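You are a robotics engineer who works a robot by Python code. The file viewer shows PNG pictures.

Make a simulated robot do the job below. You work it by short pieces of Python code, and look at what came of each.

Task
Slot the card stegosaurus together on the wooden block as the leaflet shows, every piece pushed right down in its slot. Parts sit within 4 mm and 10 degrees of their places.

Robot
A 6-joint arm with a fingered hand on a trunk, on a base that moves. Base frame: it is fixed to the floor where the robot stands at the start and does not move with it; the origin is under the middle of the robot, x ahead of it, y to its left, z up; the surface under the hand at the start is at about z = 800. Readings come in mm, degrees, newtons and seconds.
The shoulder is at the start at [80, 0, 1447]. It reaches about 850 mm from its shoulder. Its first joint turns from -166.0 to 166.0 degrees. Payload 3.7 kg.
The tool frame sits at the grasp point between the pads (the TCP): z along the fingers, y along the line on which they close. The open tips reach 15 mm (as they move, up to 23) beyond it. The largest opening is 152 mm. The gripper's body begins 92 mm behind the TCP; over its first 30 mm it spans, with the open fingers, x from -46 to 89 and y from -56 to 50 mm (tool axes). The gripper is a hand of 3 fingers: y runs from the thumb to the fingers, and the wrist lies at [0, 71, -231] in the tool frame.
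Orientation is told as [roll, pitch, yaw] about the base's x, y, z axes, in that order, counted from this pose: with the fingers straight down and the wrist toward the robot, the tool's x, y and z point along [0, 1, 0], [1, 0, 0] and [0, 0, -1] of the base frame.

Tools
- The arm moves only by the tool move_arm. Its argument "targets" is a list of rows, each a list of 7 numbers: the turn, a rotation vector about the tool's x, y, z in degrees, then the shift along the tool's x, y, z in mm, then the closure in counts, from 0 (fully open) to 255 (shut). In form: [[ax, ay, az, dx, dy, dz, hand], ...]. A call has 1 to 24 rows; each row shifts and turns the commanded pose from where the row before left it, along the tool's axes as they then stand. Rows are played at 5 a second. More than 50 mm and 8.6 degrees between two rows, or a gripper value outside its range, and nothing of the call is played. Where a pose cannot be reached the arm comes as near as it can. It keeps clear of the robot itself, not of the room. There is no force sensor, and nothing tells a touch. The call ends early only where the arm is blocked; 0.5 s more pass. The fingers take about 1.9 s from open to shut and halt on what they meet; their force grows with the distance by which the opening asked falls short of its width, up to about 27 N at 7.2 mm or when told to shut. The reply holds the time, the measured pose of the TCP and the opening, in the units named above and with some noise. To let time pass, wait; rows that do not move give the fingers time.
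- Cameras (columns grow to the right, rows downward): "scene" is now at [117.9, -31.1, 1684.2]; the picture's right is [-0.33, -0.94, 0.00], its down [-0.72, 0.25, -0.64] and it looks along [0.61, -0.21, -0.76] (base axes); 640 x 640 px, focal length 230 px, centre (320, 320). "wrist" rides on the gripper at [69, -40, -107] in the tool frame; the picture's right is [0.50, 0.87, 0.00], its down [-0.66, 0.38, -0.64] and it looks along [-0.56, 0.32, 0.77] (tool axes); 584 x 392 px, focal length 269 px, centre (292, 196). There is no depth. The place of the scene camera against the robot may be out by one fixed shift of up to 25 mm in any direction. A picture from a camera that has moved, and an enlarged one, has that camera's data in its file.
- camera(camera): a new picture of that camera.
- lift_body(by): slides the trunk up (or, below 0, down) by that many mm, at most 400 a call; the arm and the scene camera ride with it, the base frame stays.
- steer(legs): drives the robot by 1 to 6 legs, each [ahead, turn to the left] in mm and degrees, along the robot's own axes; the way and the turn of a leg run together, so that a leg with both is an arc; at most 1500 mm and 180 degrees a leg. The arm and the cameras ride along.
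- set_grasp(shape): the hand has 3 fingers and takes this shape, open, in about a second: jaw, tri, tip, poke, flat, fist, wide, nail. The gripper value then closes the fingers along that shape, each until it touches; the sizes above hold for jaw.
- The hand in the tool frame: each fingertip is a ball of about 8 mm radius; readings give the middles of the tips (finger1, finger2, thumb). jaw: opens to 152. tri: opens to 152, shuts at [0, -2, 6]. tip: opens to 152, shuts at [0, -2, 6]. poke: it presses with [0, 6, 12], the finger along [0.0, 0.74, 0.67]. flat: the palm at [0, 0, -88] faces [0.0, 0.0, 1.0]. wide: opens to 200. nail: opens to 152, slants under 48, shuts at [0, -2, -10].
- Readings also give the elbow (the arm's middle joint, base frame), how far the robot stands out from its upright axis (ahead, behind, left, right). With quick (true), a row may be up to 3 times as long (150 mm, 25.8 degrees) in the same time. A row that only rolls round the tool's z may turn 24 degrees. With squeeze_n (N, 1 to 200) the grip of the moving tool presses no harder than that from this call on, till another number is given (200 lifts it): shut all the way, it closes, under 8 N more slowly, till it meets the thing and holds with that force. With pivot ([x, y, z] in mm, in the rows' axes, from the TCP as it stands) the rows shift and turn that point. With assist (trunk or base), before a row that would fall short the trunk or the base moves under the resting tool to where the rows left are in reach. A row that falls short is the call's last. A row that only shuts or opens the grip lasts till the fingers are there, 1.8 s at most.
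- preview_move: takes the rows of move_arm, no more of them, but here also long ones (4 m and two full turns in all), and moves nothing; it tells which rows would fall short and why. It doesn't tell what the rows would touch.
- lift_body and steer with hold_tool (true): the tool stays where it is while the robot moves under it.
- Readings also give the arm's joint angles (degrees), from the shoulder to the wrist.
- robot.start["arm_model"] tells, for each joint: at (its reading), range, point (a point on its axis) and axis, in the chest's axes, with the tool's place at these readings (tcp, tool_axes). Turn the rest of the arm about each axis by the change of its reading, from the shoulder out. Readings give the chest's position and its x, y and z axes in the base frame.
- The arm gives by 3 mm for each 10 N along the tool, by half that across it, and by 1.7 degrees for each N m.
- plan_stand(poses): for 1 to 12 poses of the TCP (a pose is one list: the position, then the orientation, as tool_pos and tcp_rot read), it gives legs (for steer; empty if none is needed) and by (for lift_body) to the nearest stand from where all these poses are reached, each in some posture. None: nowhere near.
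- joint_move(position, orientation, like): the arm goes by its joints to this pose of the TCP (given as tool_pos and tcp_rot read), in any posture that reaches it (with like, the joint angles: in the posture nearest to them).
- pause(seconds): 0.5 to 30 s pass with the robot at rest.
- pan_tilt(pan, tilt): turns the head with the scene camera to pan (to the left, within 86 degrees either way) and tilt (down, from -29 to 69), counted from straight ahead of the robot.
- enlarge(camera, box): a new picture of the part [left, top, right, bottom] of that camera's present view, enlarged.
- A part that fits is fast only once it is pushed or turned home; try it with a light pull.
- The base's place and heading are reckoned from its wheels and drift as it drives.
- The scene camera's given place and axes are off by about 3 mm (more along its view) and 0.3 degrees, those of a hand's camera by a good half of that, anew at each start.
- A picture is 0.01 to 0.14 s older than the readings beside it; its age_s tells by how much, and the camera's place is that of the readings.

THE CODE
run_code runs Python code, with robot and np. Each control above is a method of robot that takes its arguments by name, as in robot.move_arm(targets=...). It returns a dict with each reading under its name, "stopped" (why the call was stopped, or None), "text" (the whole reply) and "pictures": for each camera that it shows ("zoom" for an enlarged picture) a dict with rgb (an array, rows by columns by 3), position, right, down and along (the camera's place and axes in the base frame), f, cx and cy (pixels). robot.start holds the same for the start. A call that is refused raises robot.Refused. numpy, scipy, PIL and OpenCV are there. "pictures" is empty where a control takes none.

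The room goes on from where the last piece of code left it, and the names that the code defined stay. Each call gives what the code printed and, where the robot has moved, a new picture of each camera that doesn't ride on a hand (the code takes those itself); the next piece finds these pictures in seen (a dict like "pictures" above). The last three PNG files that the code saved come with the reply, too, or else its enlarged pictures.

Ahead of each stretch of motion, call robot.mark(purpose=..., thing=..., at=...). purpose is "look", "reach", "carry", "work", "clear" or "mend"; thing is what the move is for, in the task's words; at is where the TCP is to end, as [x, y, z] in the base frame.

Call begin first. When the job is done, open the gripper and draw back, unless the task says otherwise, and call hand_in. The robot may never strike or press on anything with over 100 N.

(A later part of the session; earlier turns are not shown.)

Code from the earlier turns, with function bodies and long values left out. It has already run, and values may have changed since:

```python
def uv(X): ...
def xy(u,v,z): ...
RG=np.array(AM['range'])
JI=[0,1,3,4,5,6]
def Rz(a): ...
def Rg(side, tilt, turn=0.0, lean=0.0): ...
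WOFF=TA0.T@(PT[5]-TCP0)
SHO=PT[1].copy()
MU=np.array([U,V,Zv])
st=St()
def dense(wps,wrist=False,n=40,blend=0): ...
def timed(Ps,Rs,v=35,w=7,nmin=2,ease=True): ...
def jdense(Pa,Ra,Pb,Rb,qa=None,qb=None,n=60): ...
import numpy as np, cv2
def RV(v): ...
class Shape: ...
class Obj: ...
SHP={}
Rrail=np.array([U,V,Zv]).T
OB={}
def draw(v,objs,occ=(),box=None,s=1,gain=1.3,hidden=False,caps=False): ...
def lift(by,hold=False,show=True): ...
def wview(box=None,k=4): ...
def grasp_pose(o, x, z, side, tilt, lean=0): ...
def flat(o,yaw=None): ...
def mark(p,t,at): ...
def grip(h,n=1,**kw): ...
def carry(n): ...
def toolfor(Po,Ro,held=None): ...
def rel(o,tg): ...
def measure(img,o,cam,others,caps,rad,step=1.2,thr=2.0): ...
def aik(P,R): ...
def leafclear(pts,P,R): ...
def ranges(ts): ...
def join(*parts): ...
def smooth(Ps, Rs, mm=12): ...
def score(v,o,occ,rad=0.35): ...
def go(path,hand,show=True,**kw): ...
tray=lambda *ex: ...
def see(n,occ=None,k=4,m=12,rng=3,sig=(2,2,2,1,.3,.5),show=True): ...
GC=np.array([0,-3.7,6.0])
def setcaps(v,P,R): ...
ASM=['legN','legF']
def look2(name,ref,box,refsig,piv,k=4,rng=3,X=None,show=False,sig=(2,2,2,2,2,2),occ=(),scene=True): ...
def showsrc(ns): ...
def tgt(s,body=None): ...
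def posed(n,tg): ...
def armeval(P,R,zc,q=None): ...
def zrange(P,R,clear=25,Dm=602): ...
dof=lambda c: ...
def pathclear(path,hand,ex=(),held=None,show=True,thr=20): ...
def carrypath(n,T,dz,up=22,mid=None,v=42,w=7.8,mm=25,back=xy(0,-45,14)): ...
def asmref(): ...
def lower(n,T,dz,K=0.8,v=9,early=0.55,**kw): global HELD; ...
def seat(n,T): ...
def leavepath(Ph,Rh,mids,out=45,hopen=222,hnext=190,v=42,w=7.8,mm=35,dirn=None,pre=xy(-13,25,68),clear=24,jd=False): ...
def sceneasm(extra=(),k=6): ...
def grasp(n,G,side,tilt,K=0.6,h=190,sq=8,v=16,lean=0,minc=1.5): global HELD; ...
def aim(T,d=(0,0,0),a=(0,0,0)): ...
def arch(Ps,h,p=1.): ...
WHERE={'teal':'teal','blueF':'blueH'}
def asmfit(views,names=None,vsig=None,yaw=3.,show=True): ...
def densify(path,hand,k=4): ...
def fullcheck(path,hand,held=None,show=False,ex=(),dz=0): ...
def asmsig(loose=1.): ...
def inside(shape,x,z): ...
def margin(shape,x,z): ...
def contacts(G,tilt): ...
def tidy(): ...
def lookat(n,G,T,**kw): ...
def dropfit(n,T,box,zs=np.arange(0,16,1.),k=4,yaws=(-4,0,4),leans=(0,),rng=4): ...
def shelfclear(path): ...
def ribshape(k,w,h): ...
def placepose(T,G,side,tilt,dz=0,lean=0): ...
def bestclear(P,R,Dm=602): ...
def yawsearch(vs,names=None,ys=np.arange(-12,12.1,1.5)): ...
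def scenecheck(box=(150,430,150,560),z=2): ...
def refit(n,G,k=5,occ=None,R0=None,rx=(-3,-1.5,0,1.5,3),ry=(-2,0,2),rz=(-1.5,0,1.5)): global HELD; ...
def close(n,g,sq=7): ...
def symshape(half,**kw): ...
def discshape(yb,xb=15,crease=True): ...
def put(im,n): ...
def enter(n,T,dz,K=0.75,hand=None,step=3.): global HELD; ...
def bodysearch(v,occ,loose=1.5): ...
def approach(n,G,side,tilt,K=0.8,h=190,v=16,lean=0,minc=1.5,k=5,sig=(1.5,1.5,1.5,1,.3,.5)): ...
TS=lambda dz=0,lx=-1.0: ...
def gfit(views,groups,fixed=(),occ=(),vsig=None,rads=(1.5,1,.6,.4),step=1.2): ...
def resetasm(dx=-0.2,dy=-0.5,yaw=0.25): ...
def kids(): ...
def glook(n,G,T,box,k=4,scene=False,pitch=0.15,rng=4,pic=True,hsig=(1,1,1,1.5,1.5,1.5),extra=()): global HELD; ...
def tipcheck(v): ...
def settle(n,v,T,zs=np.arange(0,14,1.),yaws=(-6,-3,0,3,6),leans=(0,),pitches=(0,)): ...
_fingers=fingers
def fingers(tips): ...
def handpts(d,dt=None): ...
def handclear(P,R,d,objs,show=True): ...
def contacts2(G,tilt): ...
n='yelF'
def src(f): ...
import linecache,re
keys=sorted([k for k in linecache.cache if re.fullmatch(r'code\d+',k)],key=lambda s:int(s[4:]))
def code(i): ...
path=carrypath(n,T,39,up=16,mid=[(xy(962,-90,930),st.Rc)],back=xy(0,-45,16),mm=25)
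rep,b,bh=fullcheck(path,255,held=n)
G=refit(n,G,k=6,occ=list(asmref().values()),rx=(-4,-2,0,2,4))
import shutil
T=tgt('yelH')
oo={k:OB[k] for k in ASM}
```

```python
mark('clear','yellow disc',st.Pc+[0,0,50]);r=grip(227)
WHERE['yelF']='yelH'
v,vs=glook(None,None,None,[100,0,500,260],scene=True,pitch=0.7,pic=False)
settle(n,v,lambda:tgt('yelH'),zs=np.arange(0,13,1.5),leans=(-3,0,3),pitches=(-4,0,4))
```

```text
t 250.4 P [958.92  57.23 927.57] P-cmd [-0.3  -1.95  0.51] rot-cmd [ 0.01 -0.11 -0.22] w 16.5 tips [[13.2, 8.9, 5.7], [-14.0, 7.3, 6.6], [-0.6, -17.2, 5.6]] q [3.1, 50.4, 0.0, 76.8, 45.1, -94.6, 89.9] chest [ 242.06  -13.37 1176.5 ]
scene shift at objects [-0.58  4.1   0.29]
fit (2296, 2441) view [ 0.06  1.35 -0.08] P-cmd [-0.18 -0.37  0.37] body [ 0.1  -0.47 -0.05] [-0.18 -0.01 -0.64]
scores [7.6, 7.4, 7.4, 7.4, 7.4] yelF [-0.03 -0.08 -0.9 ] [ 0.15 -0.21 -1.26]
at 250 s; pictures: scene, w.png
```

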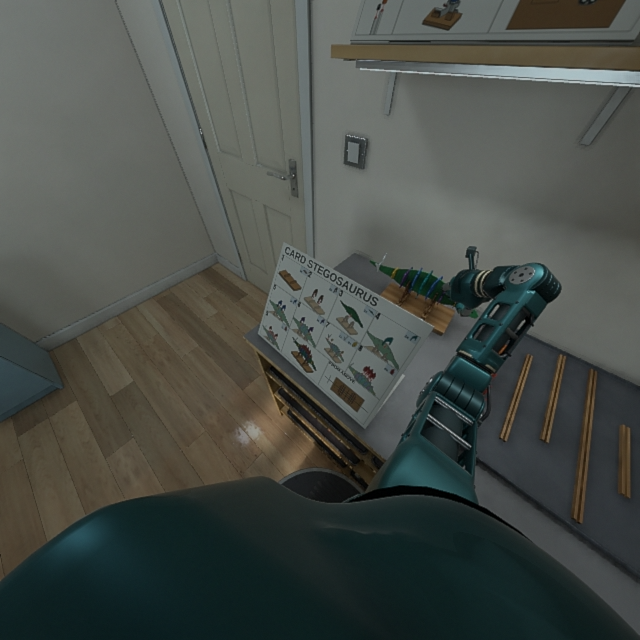

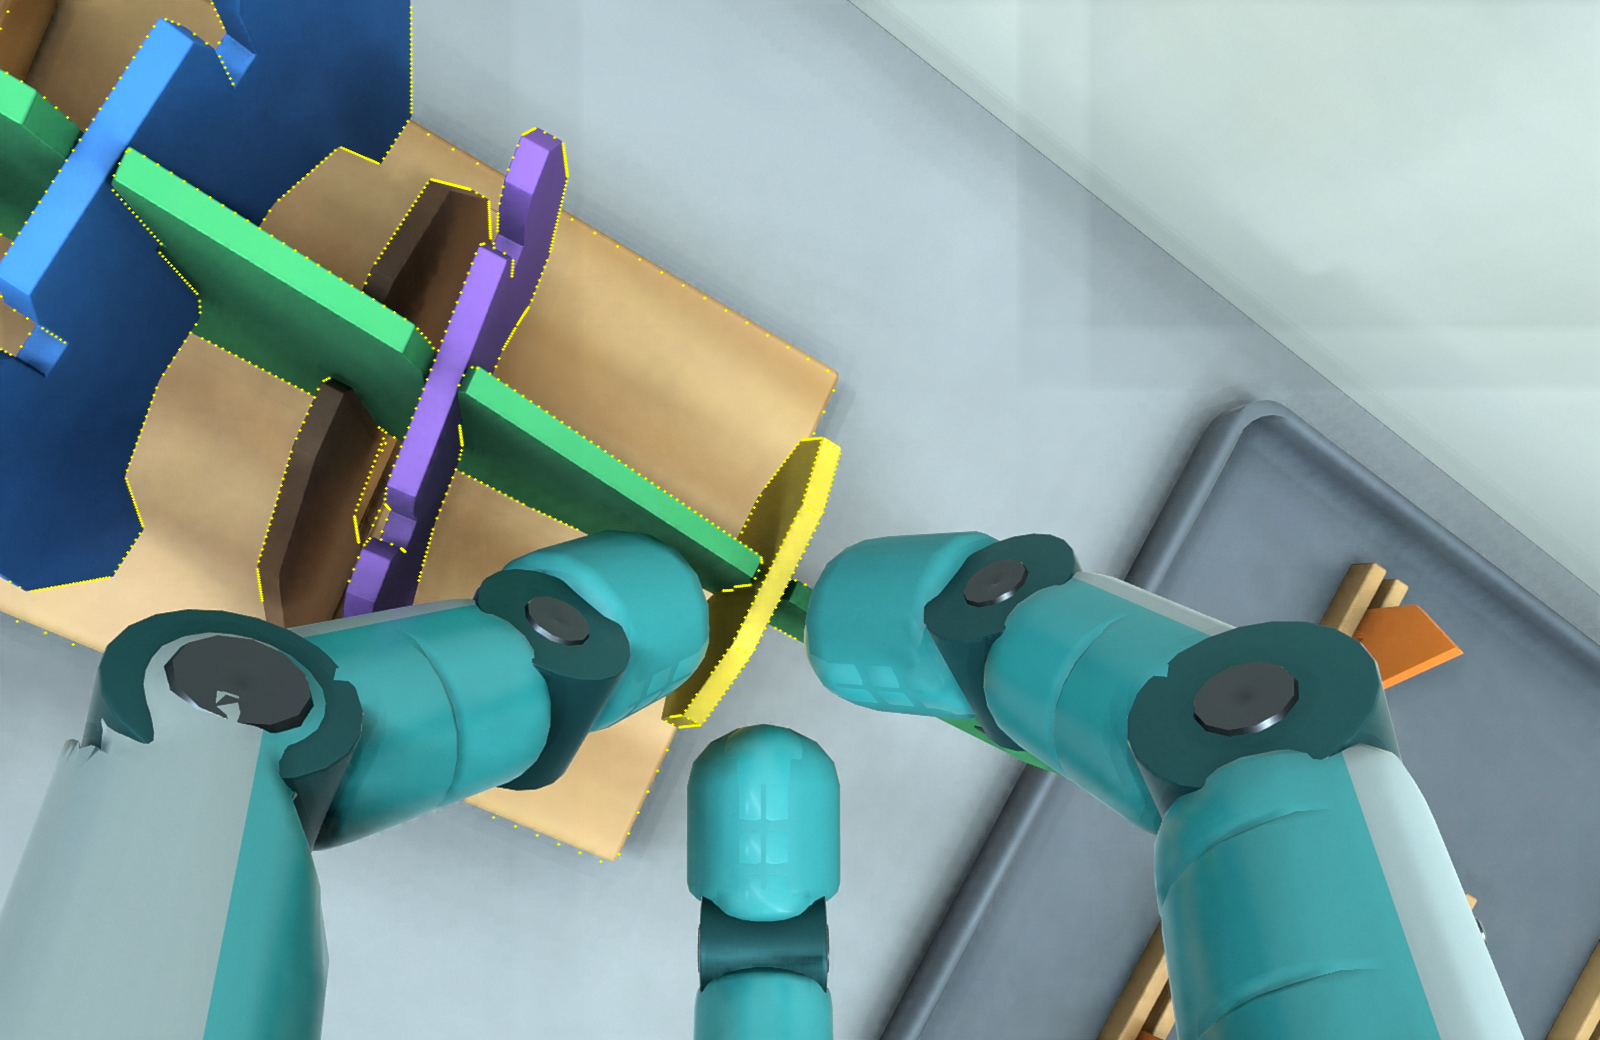

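```python
ASM.append('yelF');tidy()
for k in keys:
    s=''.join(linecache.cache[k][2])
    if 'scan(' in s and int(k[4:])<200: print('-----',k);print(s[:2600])
for k in ('red','orange','teal','blue','purple'): print(k,SHP[k].p.round(1).tolist())
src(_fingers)
```

```text
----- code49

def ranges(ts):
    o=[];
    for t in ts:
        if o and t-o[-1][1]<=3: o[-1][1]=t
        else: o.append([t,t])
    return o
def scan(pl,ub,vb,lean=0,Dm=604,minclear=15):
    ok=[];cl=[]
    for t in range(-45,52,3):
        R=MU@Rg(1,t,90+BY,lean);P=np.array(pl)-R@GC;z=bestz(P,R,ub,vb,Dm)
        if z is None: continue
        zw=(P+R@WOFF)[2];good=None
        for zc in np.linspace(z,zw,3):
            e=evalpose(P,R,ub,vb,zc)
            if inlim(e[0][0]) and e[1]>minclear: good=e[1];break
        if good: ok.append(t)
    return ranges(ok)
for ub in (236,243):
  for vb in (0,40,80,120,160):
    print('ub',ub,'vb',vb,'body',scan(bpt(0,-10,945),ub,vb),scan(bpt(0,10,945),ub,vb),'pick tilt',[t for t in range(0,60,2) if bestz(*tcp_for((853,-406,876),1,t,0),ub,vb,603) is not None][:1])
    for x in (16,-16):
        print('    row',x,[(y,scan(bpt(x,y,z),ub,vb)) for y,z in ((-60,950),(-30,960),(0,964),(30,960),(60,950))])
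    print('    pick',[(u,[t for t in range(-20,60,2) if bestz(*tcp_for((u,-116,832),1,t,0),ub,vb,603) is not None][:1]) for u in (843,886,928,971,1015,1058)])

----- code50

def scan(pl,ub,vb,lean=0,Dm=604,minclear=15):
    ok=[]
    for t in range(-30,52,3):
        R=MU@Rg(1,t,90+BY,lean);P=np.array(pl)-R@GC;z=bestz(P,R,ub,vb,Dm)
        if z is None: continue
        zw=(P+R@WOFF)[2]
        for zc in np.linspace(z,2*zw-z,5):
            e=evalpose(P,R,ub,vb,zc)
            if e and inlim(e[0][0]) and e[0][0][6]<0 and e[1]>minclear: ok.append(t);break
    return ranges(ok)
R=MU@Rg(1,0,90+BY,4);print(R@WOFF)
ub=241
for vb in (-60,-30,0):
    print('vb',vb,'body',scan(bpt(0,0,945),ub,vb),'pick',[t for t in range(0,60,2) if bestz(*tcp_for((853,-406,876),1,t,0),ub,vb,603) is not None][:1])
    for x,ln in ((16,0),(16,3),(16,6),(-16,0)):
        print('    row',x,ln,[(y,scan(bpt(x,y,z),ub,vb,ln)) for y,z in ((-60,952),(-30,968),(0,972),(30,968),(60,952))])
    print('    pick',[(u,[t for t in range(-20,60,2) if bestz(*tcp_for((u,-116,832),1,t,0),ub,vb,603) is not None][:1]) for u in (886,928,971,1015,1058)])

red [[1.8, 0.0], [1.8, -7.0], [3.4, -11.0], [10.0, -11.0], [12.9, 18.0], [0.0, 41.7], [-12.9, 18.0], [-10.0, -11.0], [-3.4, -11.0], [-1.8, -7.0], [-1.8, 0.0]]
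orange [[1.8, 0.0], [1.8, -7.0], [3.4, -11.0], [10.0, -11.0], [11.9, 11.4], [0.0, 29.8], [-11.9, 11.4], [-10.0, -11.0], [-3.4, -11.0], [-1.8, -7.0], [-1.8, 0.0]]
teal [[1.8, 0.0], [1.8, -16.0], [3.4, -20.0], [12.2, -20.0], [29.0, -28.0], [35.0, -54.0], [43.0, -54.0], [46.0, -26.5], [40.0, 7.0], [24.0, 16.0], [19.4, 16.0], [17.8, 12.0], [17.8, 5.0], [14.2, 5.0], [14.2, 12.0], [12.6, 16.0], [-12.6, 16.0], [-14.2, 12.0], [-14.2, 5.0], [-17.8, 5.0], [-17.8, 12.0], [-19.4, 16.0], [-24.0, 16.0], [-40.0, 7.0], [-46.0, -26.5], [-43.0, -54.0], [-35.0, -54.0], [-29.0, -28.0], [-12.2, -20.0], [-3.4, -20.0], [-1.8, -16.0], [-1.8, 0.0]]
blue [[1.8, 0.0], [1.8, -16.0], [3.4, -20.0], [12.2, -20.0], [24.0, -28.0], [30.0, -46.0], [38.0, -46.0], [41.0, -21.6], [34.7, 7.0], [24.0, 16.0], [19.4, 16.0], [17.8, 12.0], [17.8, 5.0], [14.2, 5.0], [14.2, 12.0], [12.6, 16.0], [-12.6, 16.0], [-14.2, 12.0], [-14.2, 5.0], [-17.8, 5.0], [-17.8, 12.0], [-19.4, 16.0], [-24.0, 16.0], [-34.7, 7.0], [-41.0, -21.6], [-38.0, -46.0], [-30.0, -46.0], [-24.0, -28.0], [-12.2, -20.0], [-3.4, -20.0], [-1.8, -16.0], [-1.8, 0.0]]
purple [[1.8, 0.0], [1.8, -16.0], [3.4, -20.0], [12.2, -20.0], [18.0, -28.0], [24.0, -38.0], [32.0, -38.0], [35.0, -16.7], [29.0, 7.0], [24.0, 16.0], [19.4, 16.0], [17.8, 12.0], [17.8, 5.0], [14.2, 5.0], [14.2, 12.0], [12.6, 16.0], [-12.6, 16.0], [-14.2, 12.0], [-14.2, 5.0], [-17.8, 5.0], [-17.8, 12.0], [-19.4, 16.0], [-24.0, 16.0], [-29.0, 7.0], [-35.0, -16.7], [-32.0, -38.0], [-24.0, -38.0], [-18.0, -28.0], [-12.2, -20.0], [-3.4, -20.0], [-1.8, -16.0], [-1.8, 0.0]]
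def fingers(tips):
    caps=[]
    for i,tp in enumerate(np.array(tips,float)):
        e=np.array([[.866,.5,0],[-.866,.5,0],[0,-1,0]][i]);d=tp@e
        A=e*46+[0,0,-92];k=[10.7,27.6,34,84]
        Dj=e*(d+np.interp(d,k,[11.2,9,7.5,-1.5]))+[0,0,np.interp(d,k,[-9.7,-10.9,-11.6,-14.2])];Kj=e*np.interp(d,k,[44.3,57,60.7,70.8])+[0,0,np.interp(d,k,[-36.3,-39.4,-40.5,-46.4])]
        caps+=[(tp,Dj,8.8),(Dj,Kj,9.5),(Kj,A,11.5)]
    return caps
at 250 s; pictures: none, as the robot has not moved
```

```python
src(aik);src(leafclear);print(RG[JI],JI)
def ptgt(rib,row,yaw=None,R_=None):
    r_=OB[rib];P=r_.P+r_.R@[16*row,0,5];b=OB['body']
    a=rel(r_,tgt(WHERE[rib]))[1][2]
    return P,r_.R@Rz(90+(-a if yaw is None else yaw))
def ppose(T,G,tilt,lean=0,dz=0):
    # plate and hand lean together toward the robot, about the plate's slot bottom
    Ro=T[1]@RV([-lean,0,0]);Po=T[0]+T[1][:,2]*dz
    R=Ro@Rrail.T@Rg(1,tilt);return Po+Ro@[G[0],0,G[1]]-R@GC,R
T=ptgt('teal',1);print(uv(T[0]),MU@T[1],uv(ppose(T,(0,22),0,5)[1]@WOFF))
def armopts(P,R,Dm=603,zs=range(1100,1460,10),neg=True):
    out=[]
    for zc in zs:
        C=st.chest.copy();C[2]=zc;qs,pts,D=aik(st.CA.T@(P-C),st.CA.T@R)
        if not qs or D>Dm: continue
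        pu=(C+pts@st.CA.T)@MU.T
        for q_ in qs:
            m=min((q_[JI]-RG[JI,0]).min(),(RG[JI,1]-q_[JI]).min())
            if m>0 and (q_[6]<0)==neg: out.append((zc,D,m,leafclear(pu,MU@P,MU@R),min(pu[1,2],pu[3,2])-50,q_))
    return out
for rib in ('purN','blueN','teal','blueF','purF'):
  for row in (-1,1):
    T=ptgt(rib,row);G_=(0,22+4) if 'pur' not in rib else (0,16+8)
    s=[]
    for lean in ((-3,0,3) if row<0 else (0,3,6,9)):
        ok=[t for t in range(-18,48,3) if [x for x in armopts(*ppose(T,G_,t,lean),zs=range(1150,1400,20)) if x[2]>1.5 and x[3]>18]]
        s.append((lean,ranges(ok)))
    print(rib,row,s)
```

```text
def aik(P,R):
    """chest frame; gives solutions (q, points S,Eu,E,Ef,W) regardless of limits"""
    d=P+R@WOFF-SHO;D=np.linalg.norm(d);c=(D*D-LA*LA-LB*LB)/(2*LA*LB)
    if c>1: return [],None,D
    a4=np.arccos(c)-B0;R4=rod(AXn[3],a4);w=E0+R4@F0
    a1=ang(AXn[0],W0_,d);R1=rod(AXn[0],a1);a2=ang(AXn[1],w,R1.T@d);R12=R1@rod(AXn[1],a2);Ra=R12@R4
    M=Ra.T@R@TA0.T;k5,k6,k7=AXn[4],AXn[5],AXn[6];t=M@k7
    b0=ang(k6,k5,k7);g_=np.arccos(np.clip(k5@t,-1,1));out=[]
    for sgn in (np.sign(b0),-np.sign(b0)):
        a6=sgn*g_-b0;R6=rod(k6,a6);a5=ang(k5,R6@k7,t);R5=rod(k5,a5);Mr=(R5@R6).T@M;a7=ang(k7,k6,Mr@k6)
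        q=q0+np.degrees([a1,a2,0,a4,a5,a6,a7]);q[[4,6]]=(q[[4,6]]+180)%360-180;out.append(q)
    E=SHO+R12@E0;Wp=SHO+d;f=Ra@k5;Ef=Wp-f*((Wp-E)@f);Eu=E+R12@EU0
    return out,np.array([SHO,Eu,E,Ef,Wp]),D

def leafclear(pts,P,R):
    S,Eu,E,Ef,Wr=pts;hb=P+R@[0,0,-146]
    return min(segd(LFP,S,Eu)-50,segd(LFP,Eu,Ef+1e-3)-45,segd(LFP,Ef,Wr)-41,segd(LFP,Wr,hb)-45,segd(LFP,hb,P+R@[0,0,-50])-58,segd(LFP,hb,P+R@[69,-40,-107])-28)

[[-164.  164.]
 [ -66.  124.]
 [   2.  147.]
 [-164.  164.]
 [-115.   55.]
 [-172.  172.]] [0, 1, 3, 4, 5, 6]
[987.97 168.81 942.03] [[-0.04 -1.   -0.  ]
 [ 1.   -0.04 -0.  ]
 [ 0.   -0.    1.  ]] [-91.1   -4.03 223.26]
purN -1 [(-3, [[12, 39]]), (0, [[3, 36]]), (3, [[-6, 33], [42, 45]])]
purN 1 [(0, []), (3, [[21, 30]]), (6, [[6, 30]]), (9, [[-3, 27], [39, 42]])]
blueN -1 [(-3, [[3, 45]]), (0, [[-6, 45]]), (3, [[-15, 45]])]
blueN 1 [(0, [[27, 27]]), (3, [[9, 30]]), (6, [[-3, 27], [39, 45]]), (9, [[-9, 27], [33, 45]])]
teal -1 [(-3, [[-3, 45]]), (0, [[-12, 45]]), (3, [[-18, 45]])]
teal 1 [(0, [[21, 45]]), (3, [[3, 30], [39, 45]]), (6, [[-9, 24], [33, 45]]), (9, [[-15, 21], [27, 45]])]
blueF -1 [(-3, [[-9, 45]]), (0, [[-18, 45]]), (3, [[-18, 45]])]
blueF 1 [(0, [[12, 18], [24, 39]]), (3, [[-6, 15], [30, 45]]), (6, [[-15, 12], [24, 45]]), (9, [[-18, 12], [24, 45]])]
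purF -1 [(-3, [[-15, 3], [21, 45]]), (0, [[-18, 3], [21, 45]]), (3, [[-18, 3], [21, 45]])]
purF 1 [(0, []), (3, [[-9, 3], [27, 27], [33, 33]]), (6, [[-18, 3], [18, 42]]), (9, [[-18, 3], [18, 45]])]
at 250 s; pictures: none, as the robot has not moved
```

```python
def pobj(rib,row):
    T=ptgt(rib,row);return Obj(SHP['orange' if 'pur' in rib else 'red'],T[0],T[1],OB['o1' if 'pur' in rib else 'r1'].col)
def hclear(P,R,d,objs):
    X,rs=handpts(d);X=P+X@R.T;best=(99,None,None)
    for n_,ob in objs.items():
        if np.linalg.norm(ob.P-P)>130: continue
        dd=ob.shape.sdf3((X-ob.P)@ob.R)-rs
        if dd.min()<best[0]: best=(round(float(dd.min()),1),n_,int(dd.argmin()))
    return best
def bestG(shape,tilt,m=1.8):
    best=None
    for z in np.arange(32,8,-0.5):
        c=[(min(margin(shape,*q) for q in contacts2((x,z),tilt)),x) for x in np.arange(-8,8.1,0.25)]
        mm,x=max(c)
        if mm>=m: return (x,z)
ORDER=[('blueN',-1),('teal',-1),('blueF',-1),('blueN',1),('teal',1),('blueF',1),('purN',-1),('purN',1),('purF',-1),('purF',1)]
print([(t,bestG(SHP['red'],t,2.2),bestG(SHP['orange'],t,1.8)) for t in (-12,0,12,24,36)])
base={k:OB[k] for k in ASM}
def study(i,order,tilts,leans,m=None):
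    rib,row=order[i];shape=SHP['orange' if 'pur' in rib else 'red'];pl={'%s%+d'%k:pobj(*k) for k in order[:i]};T=ptgt(rib,row)
    for lean in leans:
        s=[]
        for t in tilts:
            G_=bestG(shape,t,m or (1.8 if 'pur' in rib else 2.4))
            dz=next((dz for dz in np.arange(0,14,.5) if hclear(*ppose(T,G_,t,lean,dz),7.3,base)[0]>-0.2),14)
            P,R=ppose(T,G_,t,lean,dz);a=hclear(P,R,7.3,pl);b=hclear(P,R,dof(230),pl)
            s.append('%d:dz%.1f %.0f/%.0f %s'%(t,dz,min(a[0],30),min(b[0],30),(b[1] or '')+':'+str(b[2]) if b[0]<3 else ''))
        print(rib,row,'lean',lean,' | '.join(s))
for i in range(10): study(i,ORDER,(-12,-6,0,6,12,24,36),(0,3) if ORDER[i][1]<0 else (0,3,6,9))
```

```text
[(-12, (np.float64(1.25), np.float64(24.5)), (np.float64(1.25), np.float64(16.0))), (0, (np.float64(0.0), np.float64(24.5)), (np.float64(0.0), np.float64(16.0))), (12, (np.float64(-1.25), np.float64(24.5)), (np.float64(-1.25), np.float64(16.0))), (24, (np.float64(-2.25), np.float64(25.5)), (np.float64(-2.5), np.float64(16.5))), (36, (np.float64(-3.25), np.float64(26.5)), (np.float64(-3.75), np.float64(18.0)))]
blueN -1 lean 0 -12:dz2.5 30/30  | -6:dz2.5 30/30  | 0:dz3.0 30/30  | 6:dz3.0 30/30  | 12:dz3.0 30/30  | 24:dz2.0 30/30  | 36:dz1.0 30/30 
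blueN -1 lean 3 -12:dz1.0 30/30  | -6:dz1.5 30/30  | 0:dz1.5 30/30  | 6:dz1.5 30/30  | 12:dz2.0 30/30  | 24:dz1.0 30/30  | 36:dz0.0 30/30 
teal -1 lean 0 -12:dz1.5 1/1 blueN-1:30 | -6:dz1.5 2/1 blueN-1:30 | 0:dz1.0 2/1 blueN-1:30 | 6:dz1.0 3/2 blueN-1:30 | 12:dz1.5 4/2 blueN-1:30 | 24:dz0.5 6/4  | 36:dz0.0 8/7 
teal -1 lean 3 -12:dz0.5 2/1 blueN-1:30 | -6:dz0.0 2/2 blueN-1:30 | 0:dz0.0 2/2 blueN-1:30 | 6:dz0.0 3/2 blueN-1:30 | 12:dz0.0 4/3  | 24:dz0.0 6/5  | 36:dz0.0 9/8 
blueF -1 lean 0 -12:dz3.5 -1/0 teal-1:30 | -6:dz3.0 -1/0 teal-1:30 | 0:dz3.0 -0/0 teal-1:30 | 6:dz3.0 1/0 teal-1:30 | 12:dz3.0 2/1 teal-1:30 | 24:dz1.5 3/2 teal-1:30 | 36:dz0.0 5/4 
blueF -1 lean 3 -12:dz2.0 -1/1 teal-1:30 | -6:dz2.0 -0/1 teal-1:30 | 0:dz2.0 0/1 teal-1:30 | 6:dz2.0 1/1 teal-1:30 | 12:dz2.0 2/2 teal-1:30 | 24:dz0.5 3/3  | 36:dz0.0 5/5 
blueN 1 lean 0 -12:dz1.0 8/6  | -6:dz2.0 9/4  | 0:dz3.0 6/1 teal-1:13 | 6:dz4.0 3/0 teal-1:13 | 12:dz5.0 2/0 teal-1:13 | 24:dz5.5 2/-0 blueF-1:20 | 36:dz6.0 -8/-9 blueF-1:20
blueN 1 lean 3 -12:dz2.5 7/5  | -6:dz3.5 8/2 teal-1:11 | 0:dz4.0 4/-1 teal-1:12 | 6:dz5.0 1/-2 teal-1:13 | 12:dz6.0 0/-2 teal-1:12 | 24:dz6.5 0/-1 blueF-1:20 | 36:dz7.0 -10/-10 blueF-1:20
blueN 1 lean 6 -12:dz3.5 5/3  | -6:dz4.5 6/0 teal-1:11 | 0:dz5.0 2/-3 teal-1:12 | 6:dz6.0 -1/-4 teal-1:12 | 12:dz7.0 -2/-4 teal-1:12 | 24:dz7.5 -1/-3 teal-1:12 | 36:dz8.0 -11/-10 blueF-1:18
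blueN 1 lean 9 -12:dz4.0 3/2 teal-1:11 | -6:dz5.0 4/-1 teal-1:11 | 0:dz6.0 1/-5 teal-1:12 | 6:dz7.0 -3/-6 teal-1:12 | 12:dz8.0 -4/-6 teal-1:12 | 24:dz8.5 -3/-4 teal-1:12 | 36:dz8.5 -13/-11 blueF-1:18
teal 1 lean 0 -12:dz2.5 3/1 blueN+1:30 | -6:dz2.0 4/2 blueN+1:30 | 0:dz1.0 4/2 blueN+1:30 | 6:dz2.0 5/2 blueF-1:11 | 12:dz2.5 5/2 blueF-1:11 | 24:dz3.5 4/2 blueF-1:11 | 36:dz3.5 4/2 blueF-1:11
teal 1 lean 3 -12:dz3.5 3/0 blueN-1:41 | -6:dz3.0 5/1 blueN-1:41 | 0:dz2.0 5/2 blueF-1:9 | 6:dz3.0 4/0 blueF-1:11 | 12:dz4.0 3/-0 blueF-1:11 | 24:dz4.5 2/0 blueF-1:11 | 36:dz4.5 2/0 blueF-1:11
teal 1 lean 6 -12:dz4.5 1/-2 blueN-1:41 | -6:dz4.0 3/-1 blueN-1:41 | 0:dz3.0 6/-0 blueF-1:9 | 6:dz4.0 3/-2 blueF-1:11 | 12:dz4.5 1/-2 blueF-1:11 | 24:dz5.5 0/-1 blueF-1:11 | 36:dz5.5 1/-1 blueF-1:11
teal 1 lean 9 -12:dz5.5 -0/-3 blueN-1:41 | -6:dz5.0 2/-3 blueN-1:41 | 0:dz4.0 4/-2 blueF-1:9 | 6:dz5.0 1/-3 blueF-1:11 | 12:dz5.5 -1/-4 blueF-1:11 | 24:dz6.0 -1/-3 blueF-1:11 | 36:dz6.5 -1/-2 blueF-1:11
blueF 1 lean 0 -12:dz4.5 2/-0 teal-1:43 | -6:dz3.5 3/0 teal-1:43 | 0:dz3.0 3/2 teal+1:30 | 6:dz2.0 4/2 teal+1:30 | 12:dz1.0 4/2 teal+1:30 | 24:dz1.0 6/5  | 36:dz1.5 8/5 
blueF 1 lean 3 -12:dz5.5 -0/-2 teal-1:43 | -6:dz5.0 2/-2 teal-1:43 | 0:dz4.0 4/0 teal-1:43 | 6:dz3.0 4/3  | 12:dz2.0 5/4  | 24:dz2.0 5/4  | 36:dz2.5 6/3 
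blueF 1 lean 6 -12:dz6.5 -2/-4 teal-1:43 | -6:dz6.0 0/-4 teal-1:43 | 0:dz5.0 4/-1 teal-1:42 | 6:dz4.0 5/2 teal-1:41 | 12:dz3.0 4/3  | 24:dz3.0 3/2 blueF-1:35 | 36:dz3.5 4/1 blueF-1:35
blueF 1 lean 9 -12:dz7.5 -4/-6 teal-1:43 | -6:dz6.5 -2/-6 teal-1:43 | 0:dz6.0 3/-3 teal-1:42 | 6:dz5.0 3/0 teal-1:41 | 12:dz4.0 2/2 blueF-1:34 | 24:dz4.0 1/1 blueF-1:35 | 36:dz4.0 1/-1 blueF-1:35
purN -1 lean 0 -12:dz10.0 3/1 blueN-1:0 | -6:dz10.5 2/1 blueN-1:0 | 0:dz11.0 1/1 blueN-1:0 | 6:dz11.0 0/1 blueN-1:0 | 12:dz11.0 -0/1 blueN-1:0 | 24:dz10.5 -1/1 blueN-1:0 | 36:dz9.5 -3/-3 blueN+1:75
purN -1 lean 3 -12:dz9.0 3/2 blueN-1:0 | -6:dz9.5 3/2 blueN-1:0 | 0:dz10.0 2/2 blueN-1:0 | 6:dz10.0 1/2 blueN-1:0 | 12:dz10.0 0/2 blueN-1:0 | 24:dz10.0 -0/2 blueN-1:0 | 36:dz8.5 -3/-3 blueN+1:75
purN 1 lean 0 -12:dz11.5 0/0 blueN+1:0 | -6:dz12.5 -0/0 blueN+1:0 | 0:dz13.5 -1/-0 blueN-1:13 | 6:dz14.0 -1/-0 blueN-1:13 | 12:dz14.0 -2/-0 blueN-1:13 | 24:dz14.0 -7/-10 teal-1:20 | 36:dz14.0 -8/-10 teal-1:20
purN 1 lean 3 -12:dz12.0 1/1 blueN+1:0 | -6:dz13.5 0/0 blueN-1:13 | 0:dz14.0 -0/-2 blueN-1:13 | 6:dz14.0 -1/-2 blueN-1:13 | 12:dz14.0 -1/-2 blueN-1:13 | 24:dz14.0 -9/-12 teal-1:20 | 36:dz14.0 -10/-11 teal-1:20
purN 1 lean 6 -12:dz13.0 1/1 blueN-1:12 | -6:dz14.0 1/-2 blueN-1:13 | 0:dz14.0 -2/-5 blueN-1:14 | 6:dz14.0 -4/-4 blueN-1:13 | 12:dz14.0 -3/-4 blueN-1:13 | 24:dz14.0 -11/-14 teal-1:20 | 36:dz14.0 -12/-13 teal-1:20
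purN 1 lean 9 -12:dz14.0 2/-0 blueN-1:12 | -6:dz14.0 1/-4 blueN-1:13 | 0:dz14.0 -4/-7 blueN-1:14 | 6:dz14.0 -6/-6 blueN-1:13 | 12:dz14.0 -5/-6 blueN-1:13 | 24:dz14.0 -12/-12 teal-1:20 | 36:dz14.0 -13/-14 teal-1:20
purF -1 lean 0 -12:dz11.0 1/1 blueF-1:31 | -6:dz11.0 1/1 blueF-1:30 | 0:dz10.5 2/2 blueF-1:30 | 6:dz10.5 3/2 blueF-1:30 | 12:dz10.0 4/2 blueF-1:30 | 24:dz9.0 5/3  | 36:dz7.0 7/6 
purF -1 lean 3 -12:dz10.0 1/2 blueF-1:30 | -6:dz10.0 2/2 blueF-1:30 | 0:dz9.5 3/2 blueF-1:30 | 6:dz9.5 4/2 blueF-1:30 | 12:dz9.0 4/3 blueF-1:30 | 24:dz8.0 6/4  | 36:dz7.5 7/7 
purF 1 lean 0 -12:dz14.0 -2/-0 blueF-1:43 | -6:dz14.0 -2/-0 blueF-1:43 | 0:dz13.5 -2/0 blueF-1:43 | 6:dz12.0 -1/0 blueF+1:30 | 12:dz11.0 -1/0 blueF+1:30 | 24:dz9.5 -0/0 blueF+1:30 | 36:dz9.0 2/2 blueF+1:30
purF 1 lean 3 -12:dz14.0 -2/-2 blueF-1:43 | -6:dz14.0 -2/-3 blueF-1:44 | 0:dz14.0 -1/-2 blueF-1:43 | 6:dz13.0 -1/0 blueF-1:43 | 12:dz12.5 -0/1 blueF+1:30 | 24:dz10.0 1/2 blueF+1:30 | 36:dz10.0 3/3 
purF 1 lean 6 -12:dz14.0 -3/-4 blueF-1:43 | -6:dz14.0 -4/-5 blueF-1:44 | 0:dz14.0 -1/-4 blueF-1:44 | 6:dz14.0 -0/-2 blueF-1:43 | 12:dz13.0 0/2 blueF-1:42 | 24:dz11.0 1/3 blueF+1:30 | 36:dz11.0 4/5 
purF 1 lean 9 -12:dz14.0 -5/-6 blueF-1:43 | -6:dz14.0 -6/-6 blueF-1:44 | 0:dz14.0 -4/-7 blueF-1:44 | 6:dz14.0 0/-4 blueF-1:43 | 12:dz14.0 1/0 blueF-1:42 | 24:dz12.0 2/4  | 36:dz11.5 4/6
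at 250 s; pictures: none, as the robot has not moved
```

```python
ORDER=[('blueN',-1),('blueN',1),('teal',-1),('teal',1),('blueF',-1),('blueF',1),('purN',-1),('purN',1),('purF',-1),('purF',1)]
def Gfor(shape,tilt,z):
    return max((min(margin(shape,*q) for q in contacts2((x,z),tilt)),x) for x in np.arange(-8,8.1,0.25))
def reach(P,R,Dm=604):
    zw=(P+R@WOFF)[2]-(st.CA@SHO)[2]
    o=[x for x in armopts(P,R,Dm,zs=zw+np.array([0,-25,25,-60,60,100])) if x[2]>1.5 and x[3]>18]
    return o
def search(i,order,z,dz,tilts,leans,yaws,top=6,dopen=236):
    rib,row=order[i];shape=SHP['orange' if 'pur' in rib else 'red'];pl={'%s%+d'%k:pobj(*k) for k in order[:i]};out=[]
    for t in tilts:
        m,x=Gfor(shape,t,z)
        for y in yaws:
            T=aim(ptgt(rib,row),a=(0,0,y))
            for lean in leans:
                P,R=ppose(T,(x,z),t,lean,dz)
                if not reach(P,R): continue
                a=hclear(P,R,7.3,base);b=hclear(P,R,7.3,pl);c=hclear(P,R,dof(dopen),pl)
                out.append((min(a[0]+1,b[0],c[0]),t,y,lean,round(m,1),a,b,c));break
    out.sort(key=lambda x:-x[0])
    print(rib,row,'z',z,'dz',dz)
    for o_ in out[:top]: print('   ',o_)
search(7,ORDER,22,9,range(-12,25,4),np.arange(0,13,1),(-6,0,6),top=12)
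search(9,ORDER,22,7,range(12,40,4),np.arange(0,13,1),(-4,0,4),top=6)
```

```text
purN 1 z 22 dz 9
    (-1.0, 4, 6, np.int64(6), -1.4, (-0.9, 'body', 0), (-0.8, 'blueN+1', 0), (-1.0, 'blueN-1', 13))
    (-1.1, -12, 6, np.int64(11), -1.3, (-0.1, 'body', 0), (1.7, 'blueN+1', 0), (-1.1, 'blueN-1', 12))
    (-1.4, 8, 6, np.int64(5), -1.4, (-1.1, 'body', 0), (-1.4, 'blueN+1', 1), (-0.6, 'blueN+1', 0))
    (-1.6, 12, 6, np.int64(5), -1.3, (-1.5, 'body', 0), (-1.6, 'blueN+1', 1), (-1.1, 'teal-1', 20))
    (-1.9, -8, 6, np.int64(9), -1.4, (-0.0, 'body', 0), (0.9, 'blueN+1', 0), (-1.9, 'blueN-1', 13))
    (-2.2, 0, 6, np.int64(7), -1.3, (-0.7, 'body', 0), (-0.7, 'blueN-1', 14), (-2.2, 'blueN-1', 13))
    (-2.3, -8, 0, np.int64(11), -1.4, (-0.5, 'body', 0), (1.4, 'blueN-1', 13), (-2.3, 'blueN-1', 13))
    (-2.6, 12, 0, np.int64(4), -1.3, (-1.5, 'body', 0), (-1.7, 'blueN-1', 14), (-2.6, 'blueN-1', 13))
    (-2.7, -4, -6, np.int64(11), -1.4, (-0.8, 'body', 0), (0.6, 'blueN-1', 13), (-2.7, 'blueN-1', 13))
    (-2.7, -4, 6, np.int64(8), -1.4, (-0.3, 'body', 0), (0.1, 'blueN-1', 14), (-2.7, 'blueN-1', 13))
    (-3.6, 8, 0, np.int64(5), -1.4, (-1.3, 'body', 0), (-2.7, 'blueN-1', 14), (-3.6, 'blueN-1', 14))
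    (-3.8, 16, 0, np.int64(3), -1.1, (-1.7, 'body', 0), (-1.9, 'teal-1', 20), (-3.8, 'teal-1', 20))
purF 1 z 22 dz 7
    (2.3, 36, 0, np.int64(1), -0.3, (1.3, 'body', 0), (3.0, 'blueF+1', 30), (2.9, 'blueF+1', 30))
    (2.2, 32, 0, np.int64(1), -0.6, (1.6, 'body', 0), (2.4, 'blueF+1', 30), (2.2, 'blueF+1', 30))
    (1.5, 36, -4, np.int64(0), -0.3, (1.0, 'body', 0), (2.1, 'blueF+1', 30), (1.5, 'blueF+1', 30))
    (1.4, 28, 0, np.int64(1), -0.7, (1.9, 'body', 0), (1.5, 'blueF+1', 30), (1.4, 'blueF+1', 30))
    (1.0, 24, 0, np.int64(2), -0.9, (2.0, 'body', 0), (1.0, 'blueF+1', 30), (1.2, 'blueF+1', 30))
    (0.8, 32, -4, np.int64(0), -0.6, (1.3, 'body', 0), (1.5, 'blueF+1', 30), (0.8, 'blueF+1', 30))
at 250 s; pictures: none, as the robot has not moved
```

```python
print('shoulder',uv(st.chest+st.CA@SHO),st.chest[2])
def zr(P,R,Dm=603,m=2,leaf=22):
    o=[x for x in armopts(P,R,Dm,zs=range(1000,1480,5)) if x[2]>m and x[3]>leaf and x[4]>880]
    return (o[0][0],o[-1][0],round(max(x[2] for x in o)),round(max(x[3] for x in o))) if o else None
for k in ('r1','r2','r3','r4','r5','r6'):
    print(k,[(t,zr(*grasp_pose(flat(OB[k]),-2,28,1,t))) for t in (14,20,26,32)])
for i in range(6):
    rib,row=ORDER[i];T=ptgt(rib,row)
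    for lean in ((0,) if row<0 else (0,2,4)):
        print(rib,row,lean,[(t,zr(*ppose(T,(-2,28),t,lean,6))) for t in (14,20,26,32)])
for i in range(6): search(i,ORDER,28,4,(14,20,26,32),np.arange(0,8,1),(0,),top=4,dopen=230)
```

```text
shoulder [ 321.94  -11.68 1176.59] 1176.5
r1 [(14, (1290, 1475, 44, 59)), (20, (1300, 1475, 49, 65)), (26, (1305, 1475, 55, 72)), (32, (1305, 1475, 61, 79))]
r2 [(14, (1275, 1475, 46, 58)), (20, (1285, 1475, 51, 56)), (26, (1295, 1475, 56, 58)), (32, (1300, 1475, 61, 62))]
r3 [(14, (1250, 1475, 48, 61)), (20, (1270, 1475, 53, 59)), (26, (1280, 1475, 57, 57)), (32, (1290, 1475, 61, 56))]
r4 [(14, (1220, 1460, 45, 70)), (20, (1245, 1475, 50, 64)), (26, (1260, 1475, 54, 59)), (32, (1275, 1475, 58, 59))]
r5 [(14, (1175, 1400, 41, 67)), (20, (1210, 1425, 46, 64)), (26, (1230, 1445, 51, 61)), (32, (1250, 1455, 55, 57))]
r6 [(14, None), (20, None), (26, (1005, 1185, 35, 46)), (32, (1100, 1245, 42, 51))]
blueN -1 0 [(14, (1275, 1370, 9, 100)), (20, (1290, 1380, 8, 101)), (26, (1295, 1360, 7, 73)), (32, (1300, 1335, 5, 49))]
blueN 1 0 [(14, None), (20, None), (26, (1210, 1220, 6, 29)), (32, (1220, 1235, 4, 33))]
blueN 1 2 [(14, (1210, 1250, 8, 49)), (20, (1235, 1275, 7, 55)), (26, (1245, 1285, 6, 57)), (32, (1250, 1260, 3, 32))]
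blueN 1 4 [(14, (1245, 1305, 8, 71)), (20, (1260, 1320, 7, 75)), (26, (1270, 1305, 5, 54)), (32, (1270, 1270, 2, 24))]
teal -1 0 [(14, (1285, 1390, 6, 111)), (20, (1290, 1365, 6, 80)), (26, (1285, 1335, 5, 54)), (32, (1275, 1310, 5, 40))]
teal 1 0 [(14, None), (20, (1195, 1230, 5, 41)), (26, (1210, 1240, 4, 42)), (32, (1205, 1220, 3, 30))]
teal 1 2 [(14, (1230, 1290, 5, 68)), (20, (1240, 1290, 4, 60)), (26, (1240, 1260, 3, 35)), (32, (1235, 1235, 2, 24))]
teal 1 4 [(14, (1260, 1335, 5, 88)), (20, (1265, 1305, 4, 54)), (26, (1260, 1270, 3, 28)), (32, None)]
blueF -1 0 [(14, (1285, 1345, 4, 64)), (20, (1280, 1310, 3, 40)), (26, (1265, 1390, 10, 107)), (32, (1200, 1375, 8, 98))]
blueF 1 0 [(14, (1195, 1215, 2, 31)), (20, None), (26, (1185, 1185, 2, 23)), (32, (1120, 1170, 4, 28))]
blueF 1 2 [(14, (1240, 1245, 2, 26)), (20, None), (26, None), (32, (1145, 1190, 4, 26))]
blueF 1 4 [(14, None), (20, None), (26, (1335, 1335, 9, 85)), (32, (1150, 1320, 7, 81))]
blueN -1 z 28 dz 4
    (5.8, 14, 0, np.int64(0), 0.7, (4.8, 'body', 60), (99, None, None), (99, None, None))
    (5.7, 20, 0, np.int64(0), 0.9, (4.7, 'body', 60), (99, None, None), (99, None, None))
blueN 1 z 28 dz 4
    (2.9, 14, 0, np.int64(2), 0.7, (1.9, 'body', 0), (9.2, 'blueN-1', 3), (6.8, 'blueN-1', 0))
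    (2.5, 20, 0, np.int64(1), 0.9, (1.5, 'body', 0), (9.7, 'blueN-1', 3), (7.1, 'blueN-1', 0))
    (2.1, 26, 0, np.int64(0), 1.2, (1.1, 'body', 0), (10.2, 'blueN-1', 35), (7.3, 'blueN-1', 0))
    (1.6, 32, 0, np.int64(0), 1.5, (0.6, 'body', 0), (9.8, 'blueN-1', 35), (7.0, 'blueN-1', 1))
teal -1 z 28 dz 4
    (7.0, 26, 0, np.int64(0), 1.2, (6.1, 'body', 60), (9.4, 'blueN-1', 30), (7.0, 'blueN-1', 30))
    (7.0, 32, 0, np.int64(0), 1.5, (6.0, 'body', 60), (10.5, 'blueN-1', 30), (8.6, 'blueN-1', 30))
    (5.8, 20, 0, np.int64(0), 0.9, (6.2, 'body', 60), (8.3, 'blueN-1', 30), (5.8, 'blueN-1', 30))
    (4.6, 14, 0, np.int64(0), 0.7, (6.5, 'body', 60), (7.2, 'blueN-1', 30), (4.6, 'blueN-1', 30))
teal 1 z 28 dz 4
    (5.3, 14, 0, np.int64(1), 0.7, (4.3, 'body', 0), (9.2, 'blueN+1', 30), (6.2, 'blueN+1', 30))
    (4.9, 20, 0, np.int64(0), 0.9, (3.9, 'body', 0), (9.9, 'teal-1', 35), (7.3, 'blueN+1', 30))
    (4.2, 26, 0, np.int64(0), 1.2, (3.2, 'body', 0), (9.5, 'teal-1', 35), (7.8, 'teal-1', 0))
    (3.6, 32, 0, np.int64(0), 1.5, (2.6, 'body', 0), (9.3, 'teal-1', 35), (7.5, 'teal-1', 0))
blueF -1 z 28 dz 4
    (5.5, 32, 0, np.int64(0), 1.5, (5.7, 'body', 60), (6.9, 'teal-1', 30), (5.5, 'teal-1', 30))
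    (4.2, 26, 0, np.int64(0), 1.2, (5.4, 'body', 60), (5.8, 'teal-1', 30), (4.2, 'teal-1', 30))
    (3.1, 20, 0, np.int64(0), 0.9, (5.2, 'body', 60), (4.8, 'teal-1', 30), (3.1, 'teal-1', 30))
    (2.2, 14, 0, np.int64(0), 0.7, (4.9, 'body', 60), (3.7, 'teal-1', 30), (2.2, 'teal-1', 30))
blueF 1 z 28 dz 4
    (6.4, 26, 0, np.int64(0), 1.2, (5.4, 'body', 0), (8.5, 'blueF-1', 35), (7.1, 'blueF-1', 33))
    (6.0, 20, 0, np.int64(0), 0.9, (6.0, 'body', 0), (8.6, 'teal+1', 30), (6.0, 'teal+1', 30))
    (5.7, 32, 0, np.int64(0), 1.5, (4.7, 'body', 0), (8.6, 'blueF-1', 35), (6.8, 'blueF-1', 33))
    (4.7, 14, 0, np.int64(0), 0.7, (6.7, 'body', 0), (7.4, 'teal+1', 30), (4.7, 'teal+1', 30))
at 250 s; pictures: none, as the robot has not moved
```

```python
for k in ('o1','r1','r2','r3','r4','r5','o2','o3','r6','o4'):
    u_=uv(OB[k].P);OB[k].P=xy(u_[0],-109.2,813.6);OB[k].R=Rrail.copy()
n='r1';o=OB[n];SIDE,TILT=1,14;G=(Gfor(SHP['red'],TILT,28)[1],28);ZP=1305
Pg,Rg_=grasp_pose(flat(o),*G,SIDE,TILT);Ph=Pg+xy(-4,0,36);DZ=ZP-st.chest[2]
print(G,DZ,[hclear(st.P+[0,0,z],st.R,dof(227),base) for z in (0,5,10,20,30)])
P1=st.Pc+[0,0,DZ]
Pj,Rj=jdense(P1,st.Rc,Ph+xy(0,0,25),Rg_)
Ps,Rs=smooth(*join((arch(Pj,xy(0,0,25),1.3),Rj),dense([(Ph+xy(0,0,25),Rg_),(Ph,Rg_)])),mm=25)
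path=timed(Ps,Rs,v=45,w=8.3);hs=[205]*len(path)
rep,b,bh=fullcheck(path,hs,show=True,dz=DZ);print([uv(p[0]).round().tolist() for p in path],shelfclear(path))
```

```text
(np.float64(-1.25), 28) 128.5 [(1.5, 'body', 60), (1.5, 'body', 60), (2.1, 'body', 60), (6.9, 'body', 60), (13.9, 'body', 60)]
   u v z  D viol leaf wall elbowz | joints
   [962, 55, 1056, 517, 0, 60, 104, 1034, 3, 50, 77, 44, -95, 88]
   [988, 13, 1066, 501, 0, 60, 87, 1017, 3, 46, 83, 31, -95, 60]
   [992, -14, 1082, 482, 0, 60, 81, 999, 3, 42, 89, 18, -97, 30]
   [974, -25, 1081, 459, 0, 63, 98, 981, 4, 38, 96, 4, -99, -1]
   [934, -35, 1050, 435, 0, 67, 140, 961, 4, 32, 103, -10, -102, -33]
   [865, -57, 993, 409, 0, 73, 211, 938, 5, 26, 110, -24, -105, -66]
   [761, -92, 930, 384, 0, 79, 278, 915, 5, 18, 116, -37, -108, -99]
   [709, -105, 883, 387, 0, 69, 318, 900, 5, 12, 116, -41, -105, -108]
  rows 28 maxD 516.7 viol 0.0 leaf 60 wall 80 elbowz 900 jump 8
  hand {'body': (12.6, 0, 60), 'purF': (14.7, 0, 60), 'r1': (19.7, 111, 60)} | piece 
[[962.0, 55.0, 1056.0], [969.0, 46.0, 1056.0], [976.0, 34.0, 1059.0], [983.0, 23.0, 1062.0], [988.0, 13.0, 1066.0], [991.0, 4.0, 1071.0], [993.0, -3.0, 1075.0], [993.0, -9.0, 1079.0], [992.0, -14.0, 1082.0], [990.0, -17.0, 1084.0], [986.0, -20.0, 1085.0], [981.0, -23.0, 1084.0], [974.0, -25.0, 1081.0], [966.0, -27.0, 1077.0], [957.0, -29.0, 1070.0], [946.0, -32.0, 1061.0], [934.0, -35.0, 1050.0], [920.0, -39.0, 1038.0], [903.0, -44.0, 1024.0], [885.0, -50.0, 1009.0], [865.0, -57.0, 993.0], [842.0, -65.0, 977.0], [818.0, -74.0, 960.0], [790.0, -83.0, 945.0], [761.0, -92.0, 930.0], [730.0, -100.0, 916.0], [710.0, -105.0, 898.0], [709.0, -105.0, 883.0]] 72.42966140480222
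at 250 s; pictures: none, as the robot has not moved
```

```python
mark('clear','yellow disc',P1)
lift(DZ)
mark('reach','red plate',Pg)
r=go(path,hs)
v=see(n,rng=5,k=6)
put(draw(v,[o],tray(),gain=1.3),'w.png')
vs=scenecheck()
```

```text
t 252.5 P [ 958.95   56.81 1057.27] P-cmd [-0.27 -2.37  1.71] rot-cmd [ 0.01 -0.15 -0.15] w 16.8 tips [[13.7, 8.3, 6.2], [-15.4, 7.7, 5.4], [-0.6, -17.2, 5.6]] q [3.1, 50.4, 0.0, 76.9, 45.1, -94.6, 90.0] chest [ 242.36  -14.33 1305.6 ]
t 259.2 P [ 712.45 -109.22  882.77] P-cmd [ 3.14 -3.72 -0.65] rot-cmd [ 0.11 -0.24 -0.04] w 29.4 tips [[20.2, 12.2, 6.2], [-20.3, 12.6, 5.8], [-0.8, -23.2, 5.9]] q [5.8, 11.7, 0.0, 115.2, -40.2, -104.7, -108.0] chest [ 242.17  -14.37 1305.7 ]
r1 [ 715.78 -109.84  813.56] rot [0.15 0.1  0.12] sd [0.65 0.27 0.83 0.15 0.26 0.27] [(0, 80, 81)]
scene shift at objects [-1.12  3.63  1.08]
body [ 0.21 -0.21  0.09] [-0.28 -0.01 -0.71]
teal [ 0.25  0.28 -0.67] [ 0.08  0.66 -0.33]
blueF [ 0.32 -0.   -0.43] [-0.04  0.24 -7.4 ]
blueN [ 0.25 -0.12 -0.33] [0.12 0.1  3.71]
purN [ 0.17  0.31 -0.34] [ 0.08  0.32 -2.32]
purF [ 0.33 -0.42 -0.49] [0.05 0.05 3.58]
yelN [ 0.05  0.15 -0.52] [-0.5   0.25 -3.96]
spike [-0.08  0.15 -0.75] [ 0.21  0.25 -1.69]
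yelF [ 0.33 -0.16 -0.4 ] [-0.14  0.02 -1.38]
at 259 s; pictures: scene, w.png, s.png
```

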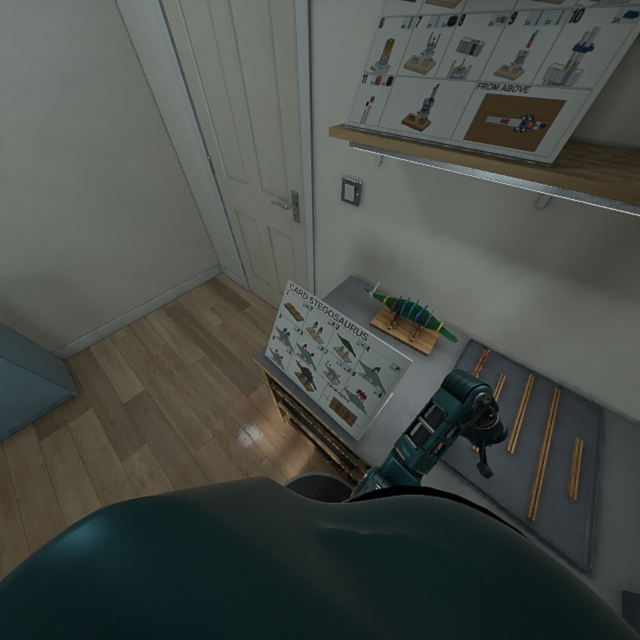

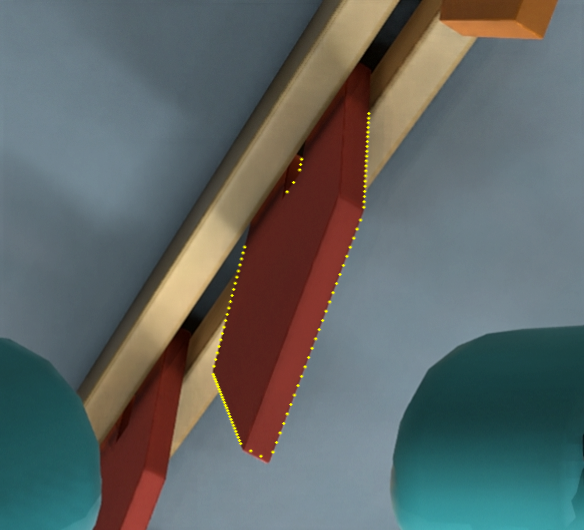

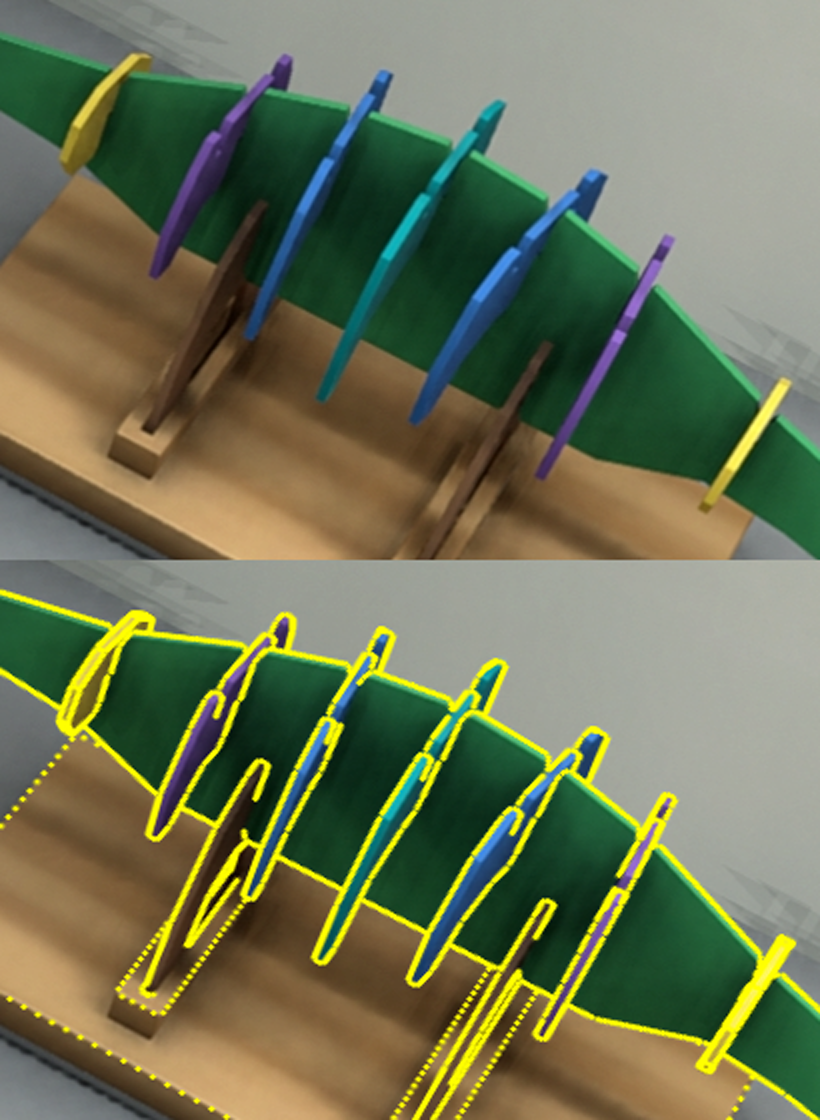

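```python
tidy()
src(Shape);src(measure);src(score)
va=wview([190,0,400,260],4);put(draw(va,[OB[k] for k in ('o1','r1','r2','r3')],tray(),gain=1.6),'w.png')
```

```text
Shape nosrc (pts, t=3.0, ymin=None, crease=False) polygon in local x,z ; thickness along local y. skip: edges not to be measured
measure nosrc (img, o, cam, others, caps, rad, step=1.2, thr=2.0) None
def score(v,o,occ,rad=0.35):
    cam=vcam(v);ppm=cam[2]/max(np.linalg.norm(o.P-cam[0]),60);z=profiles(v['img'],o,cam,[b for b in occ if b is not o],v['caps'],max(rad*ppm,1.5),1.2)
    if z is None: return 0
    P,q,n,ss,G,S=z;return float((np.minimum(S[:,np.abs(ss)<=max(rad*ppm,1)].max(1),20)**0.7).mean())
at 259 s; pictures: w.png
```

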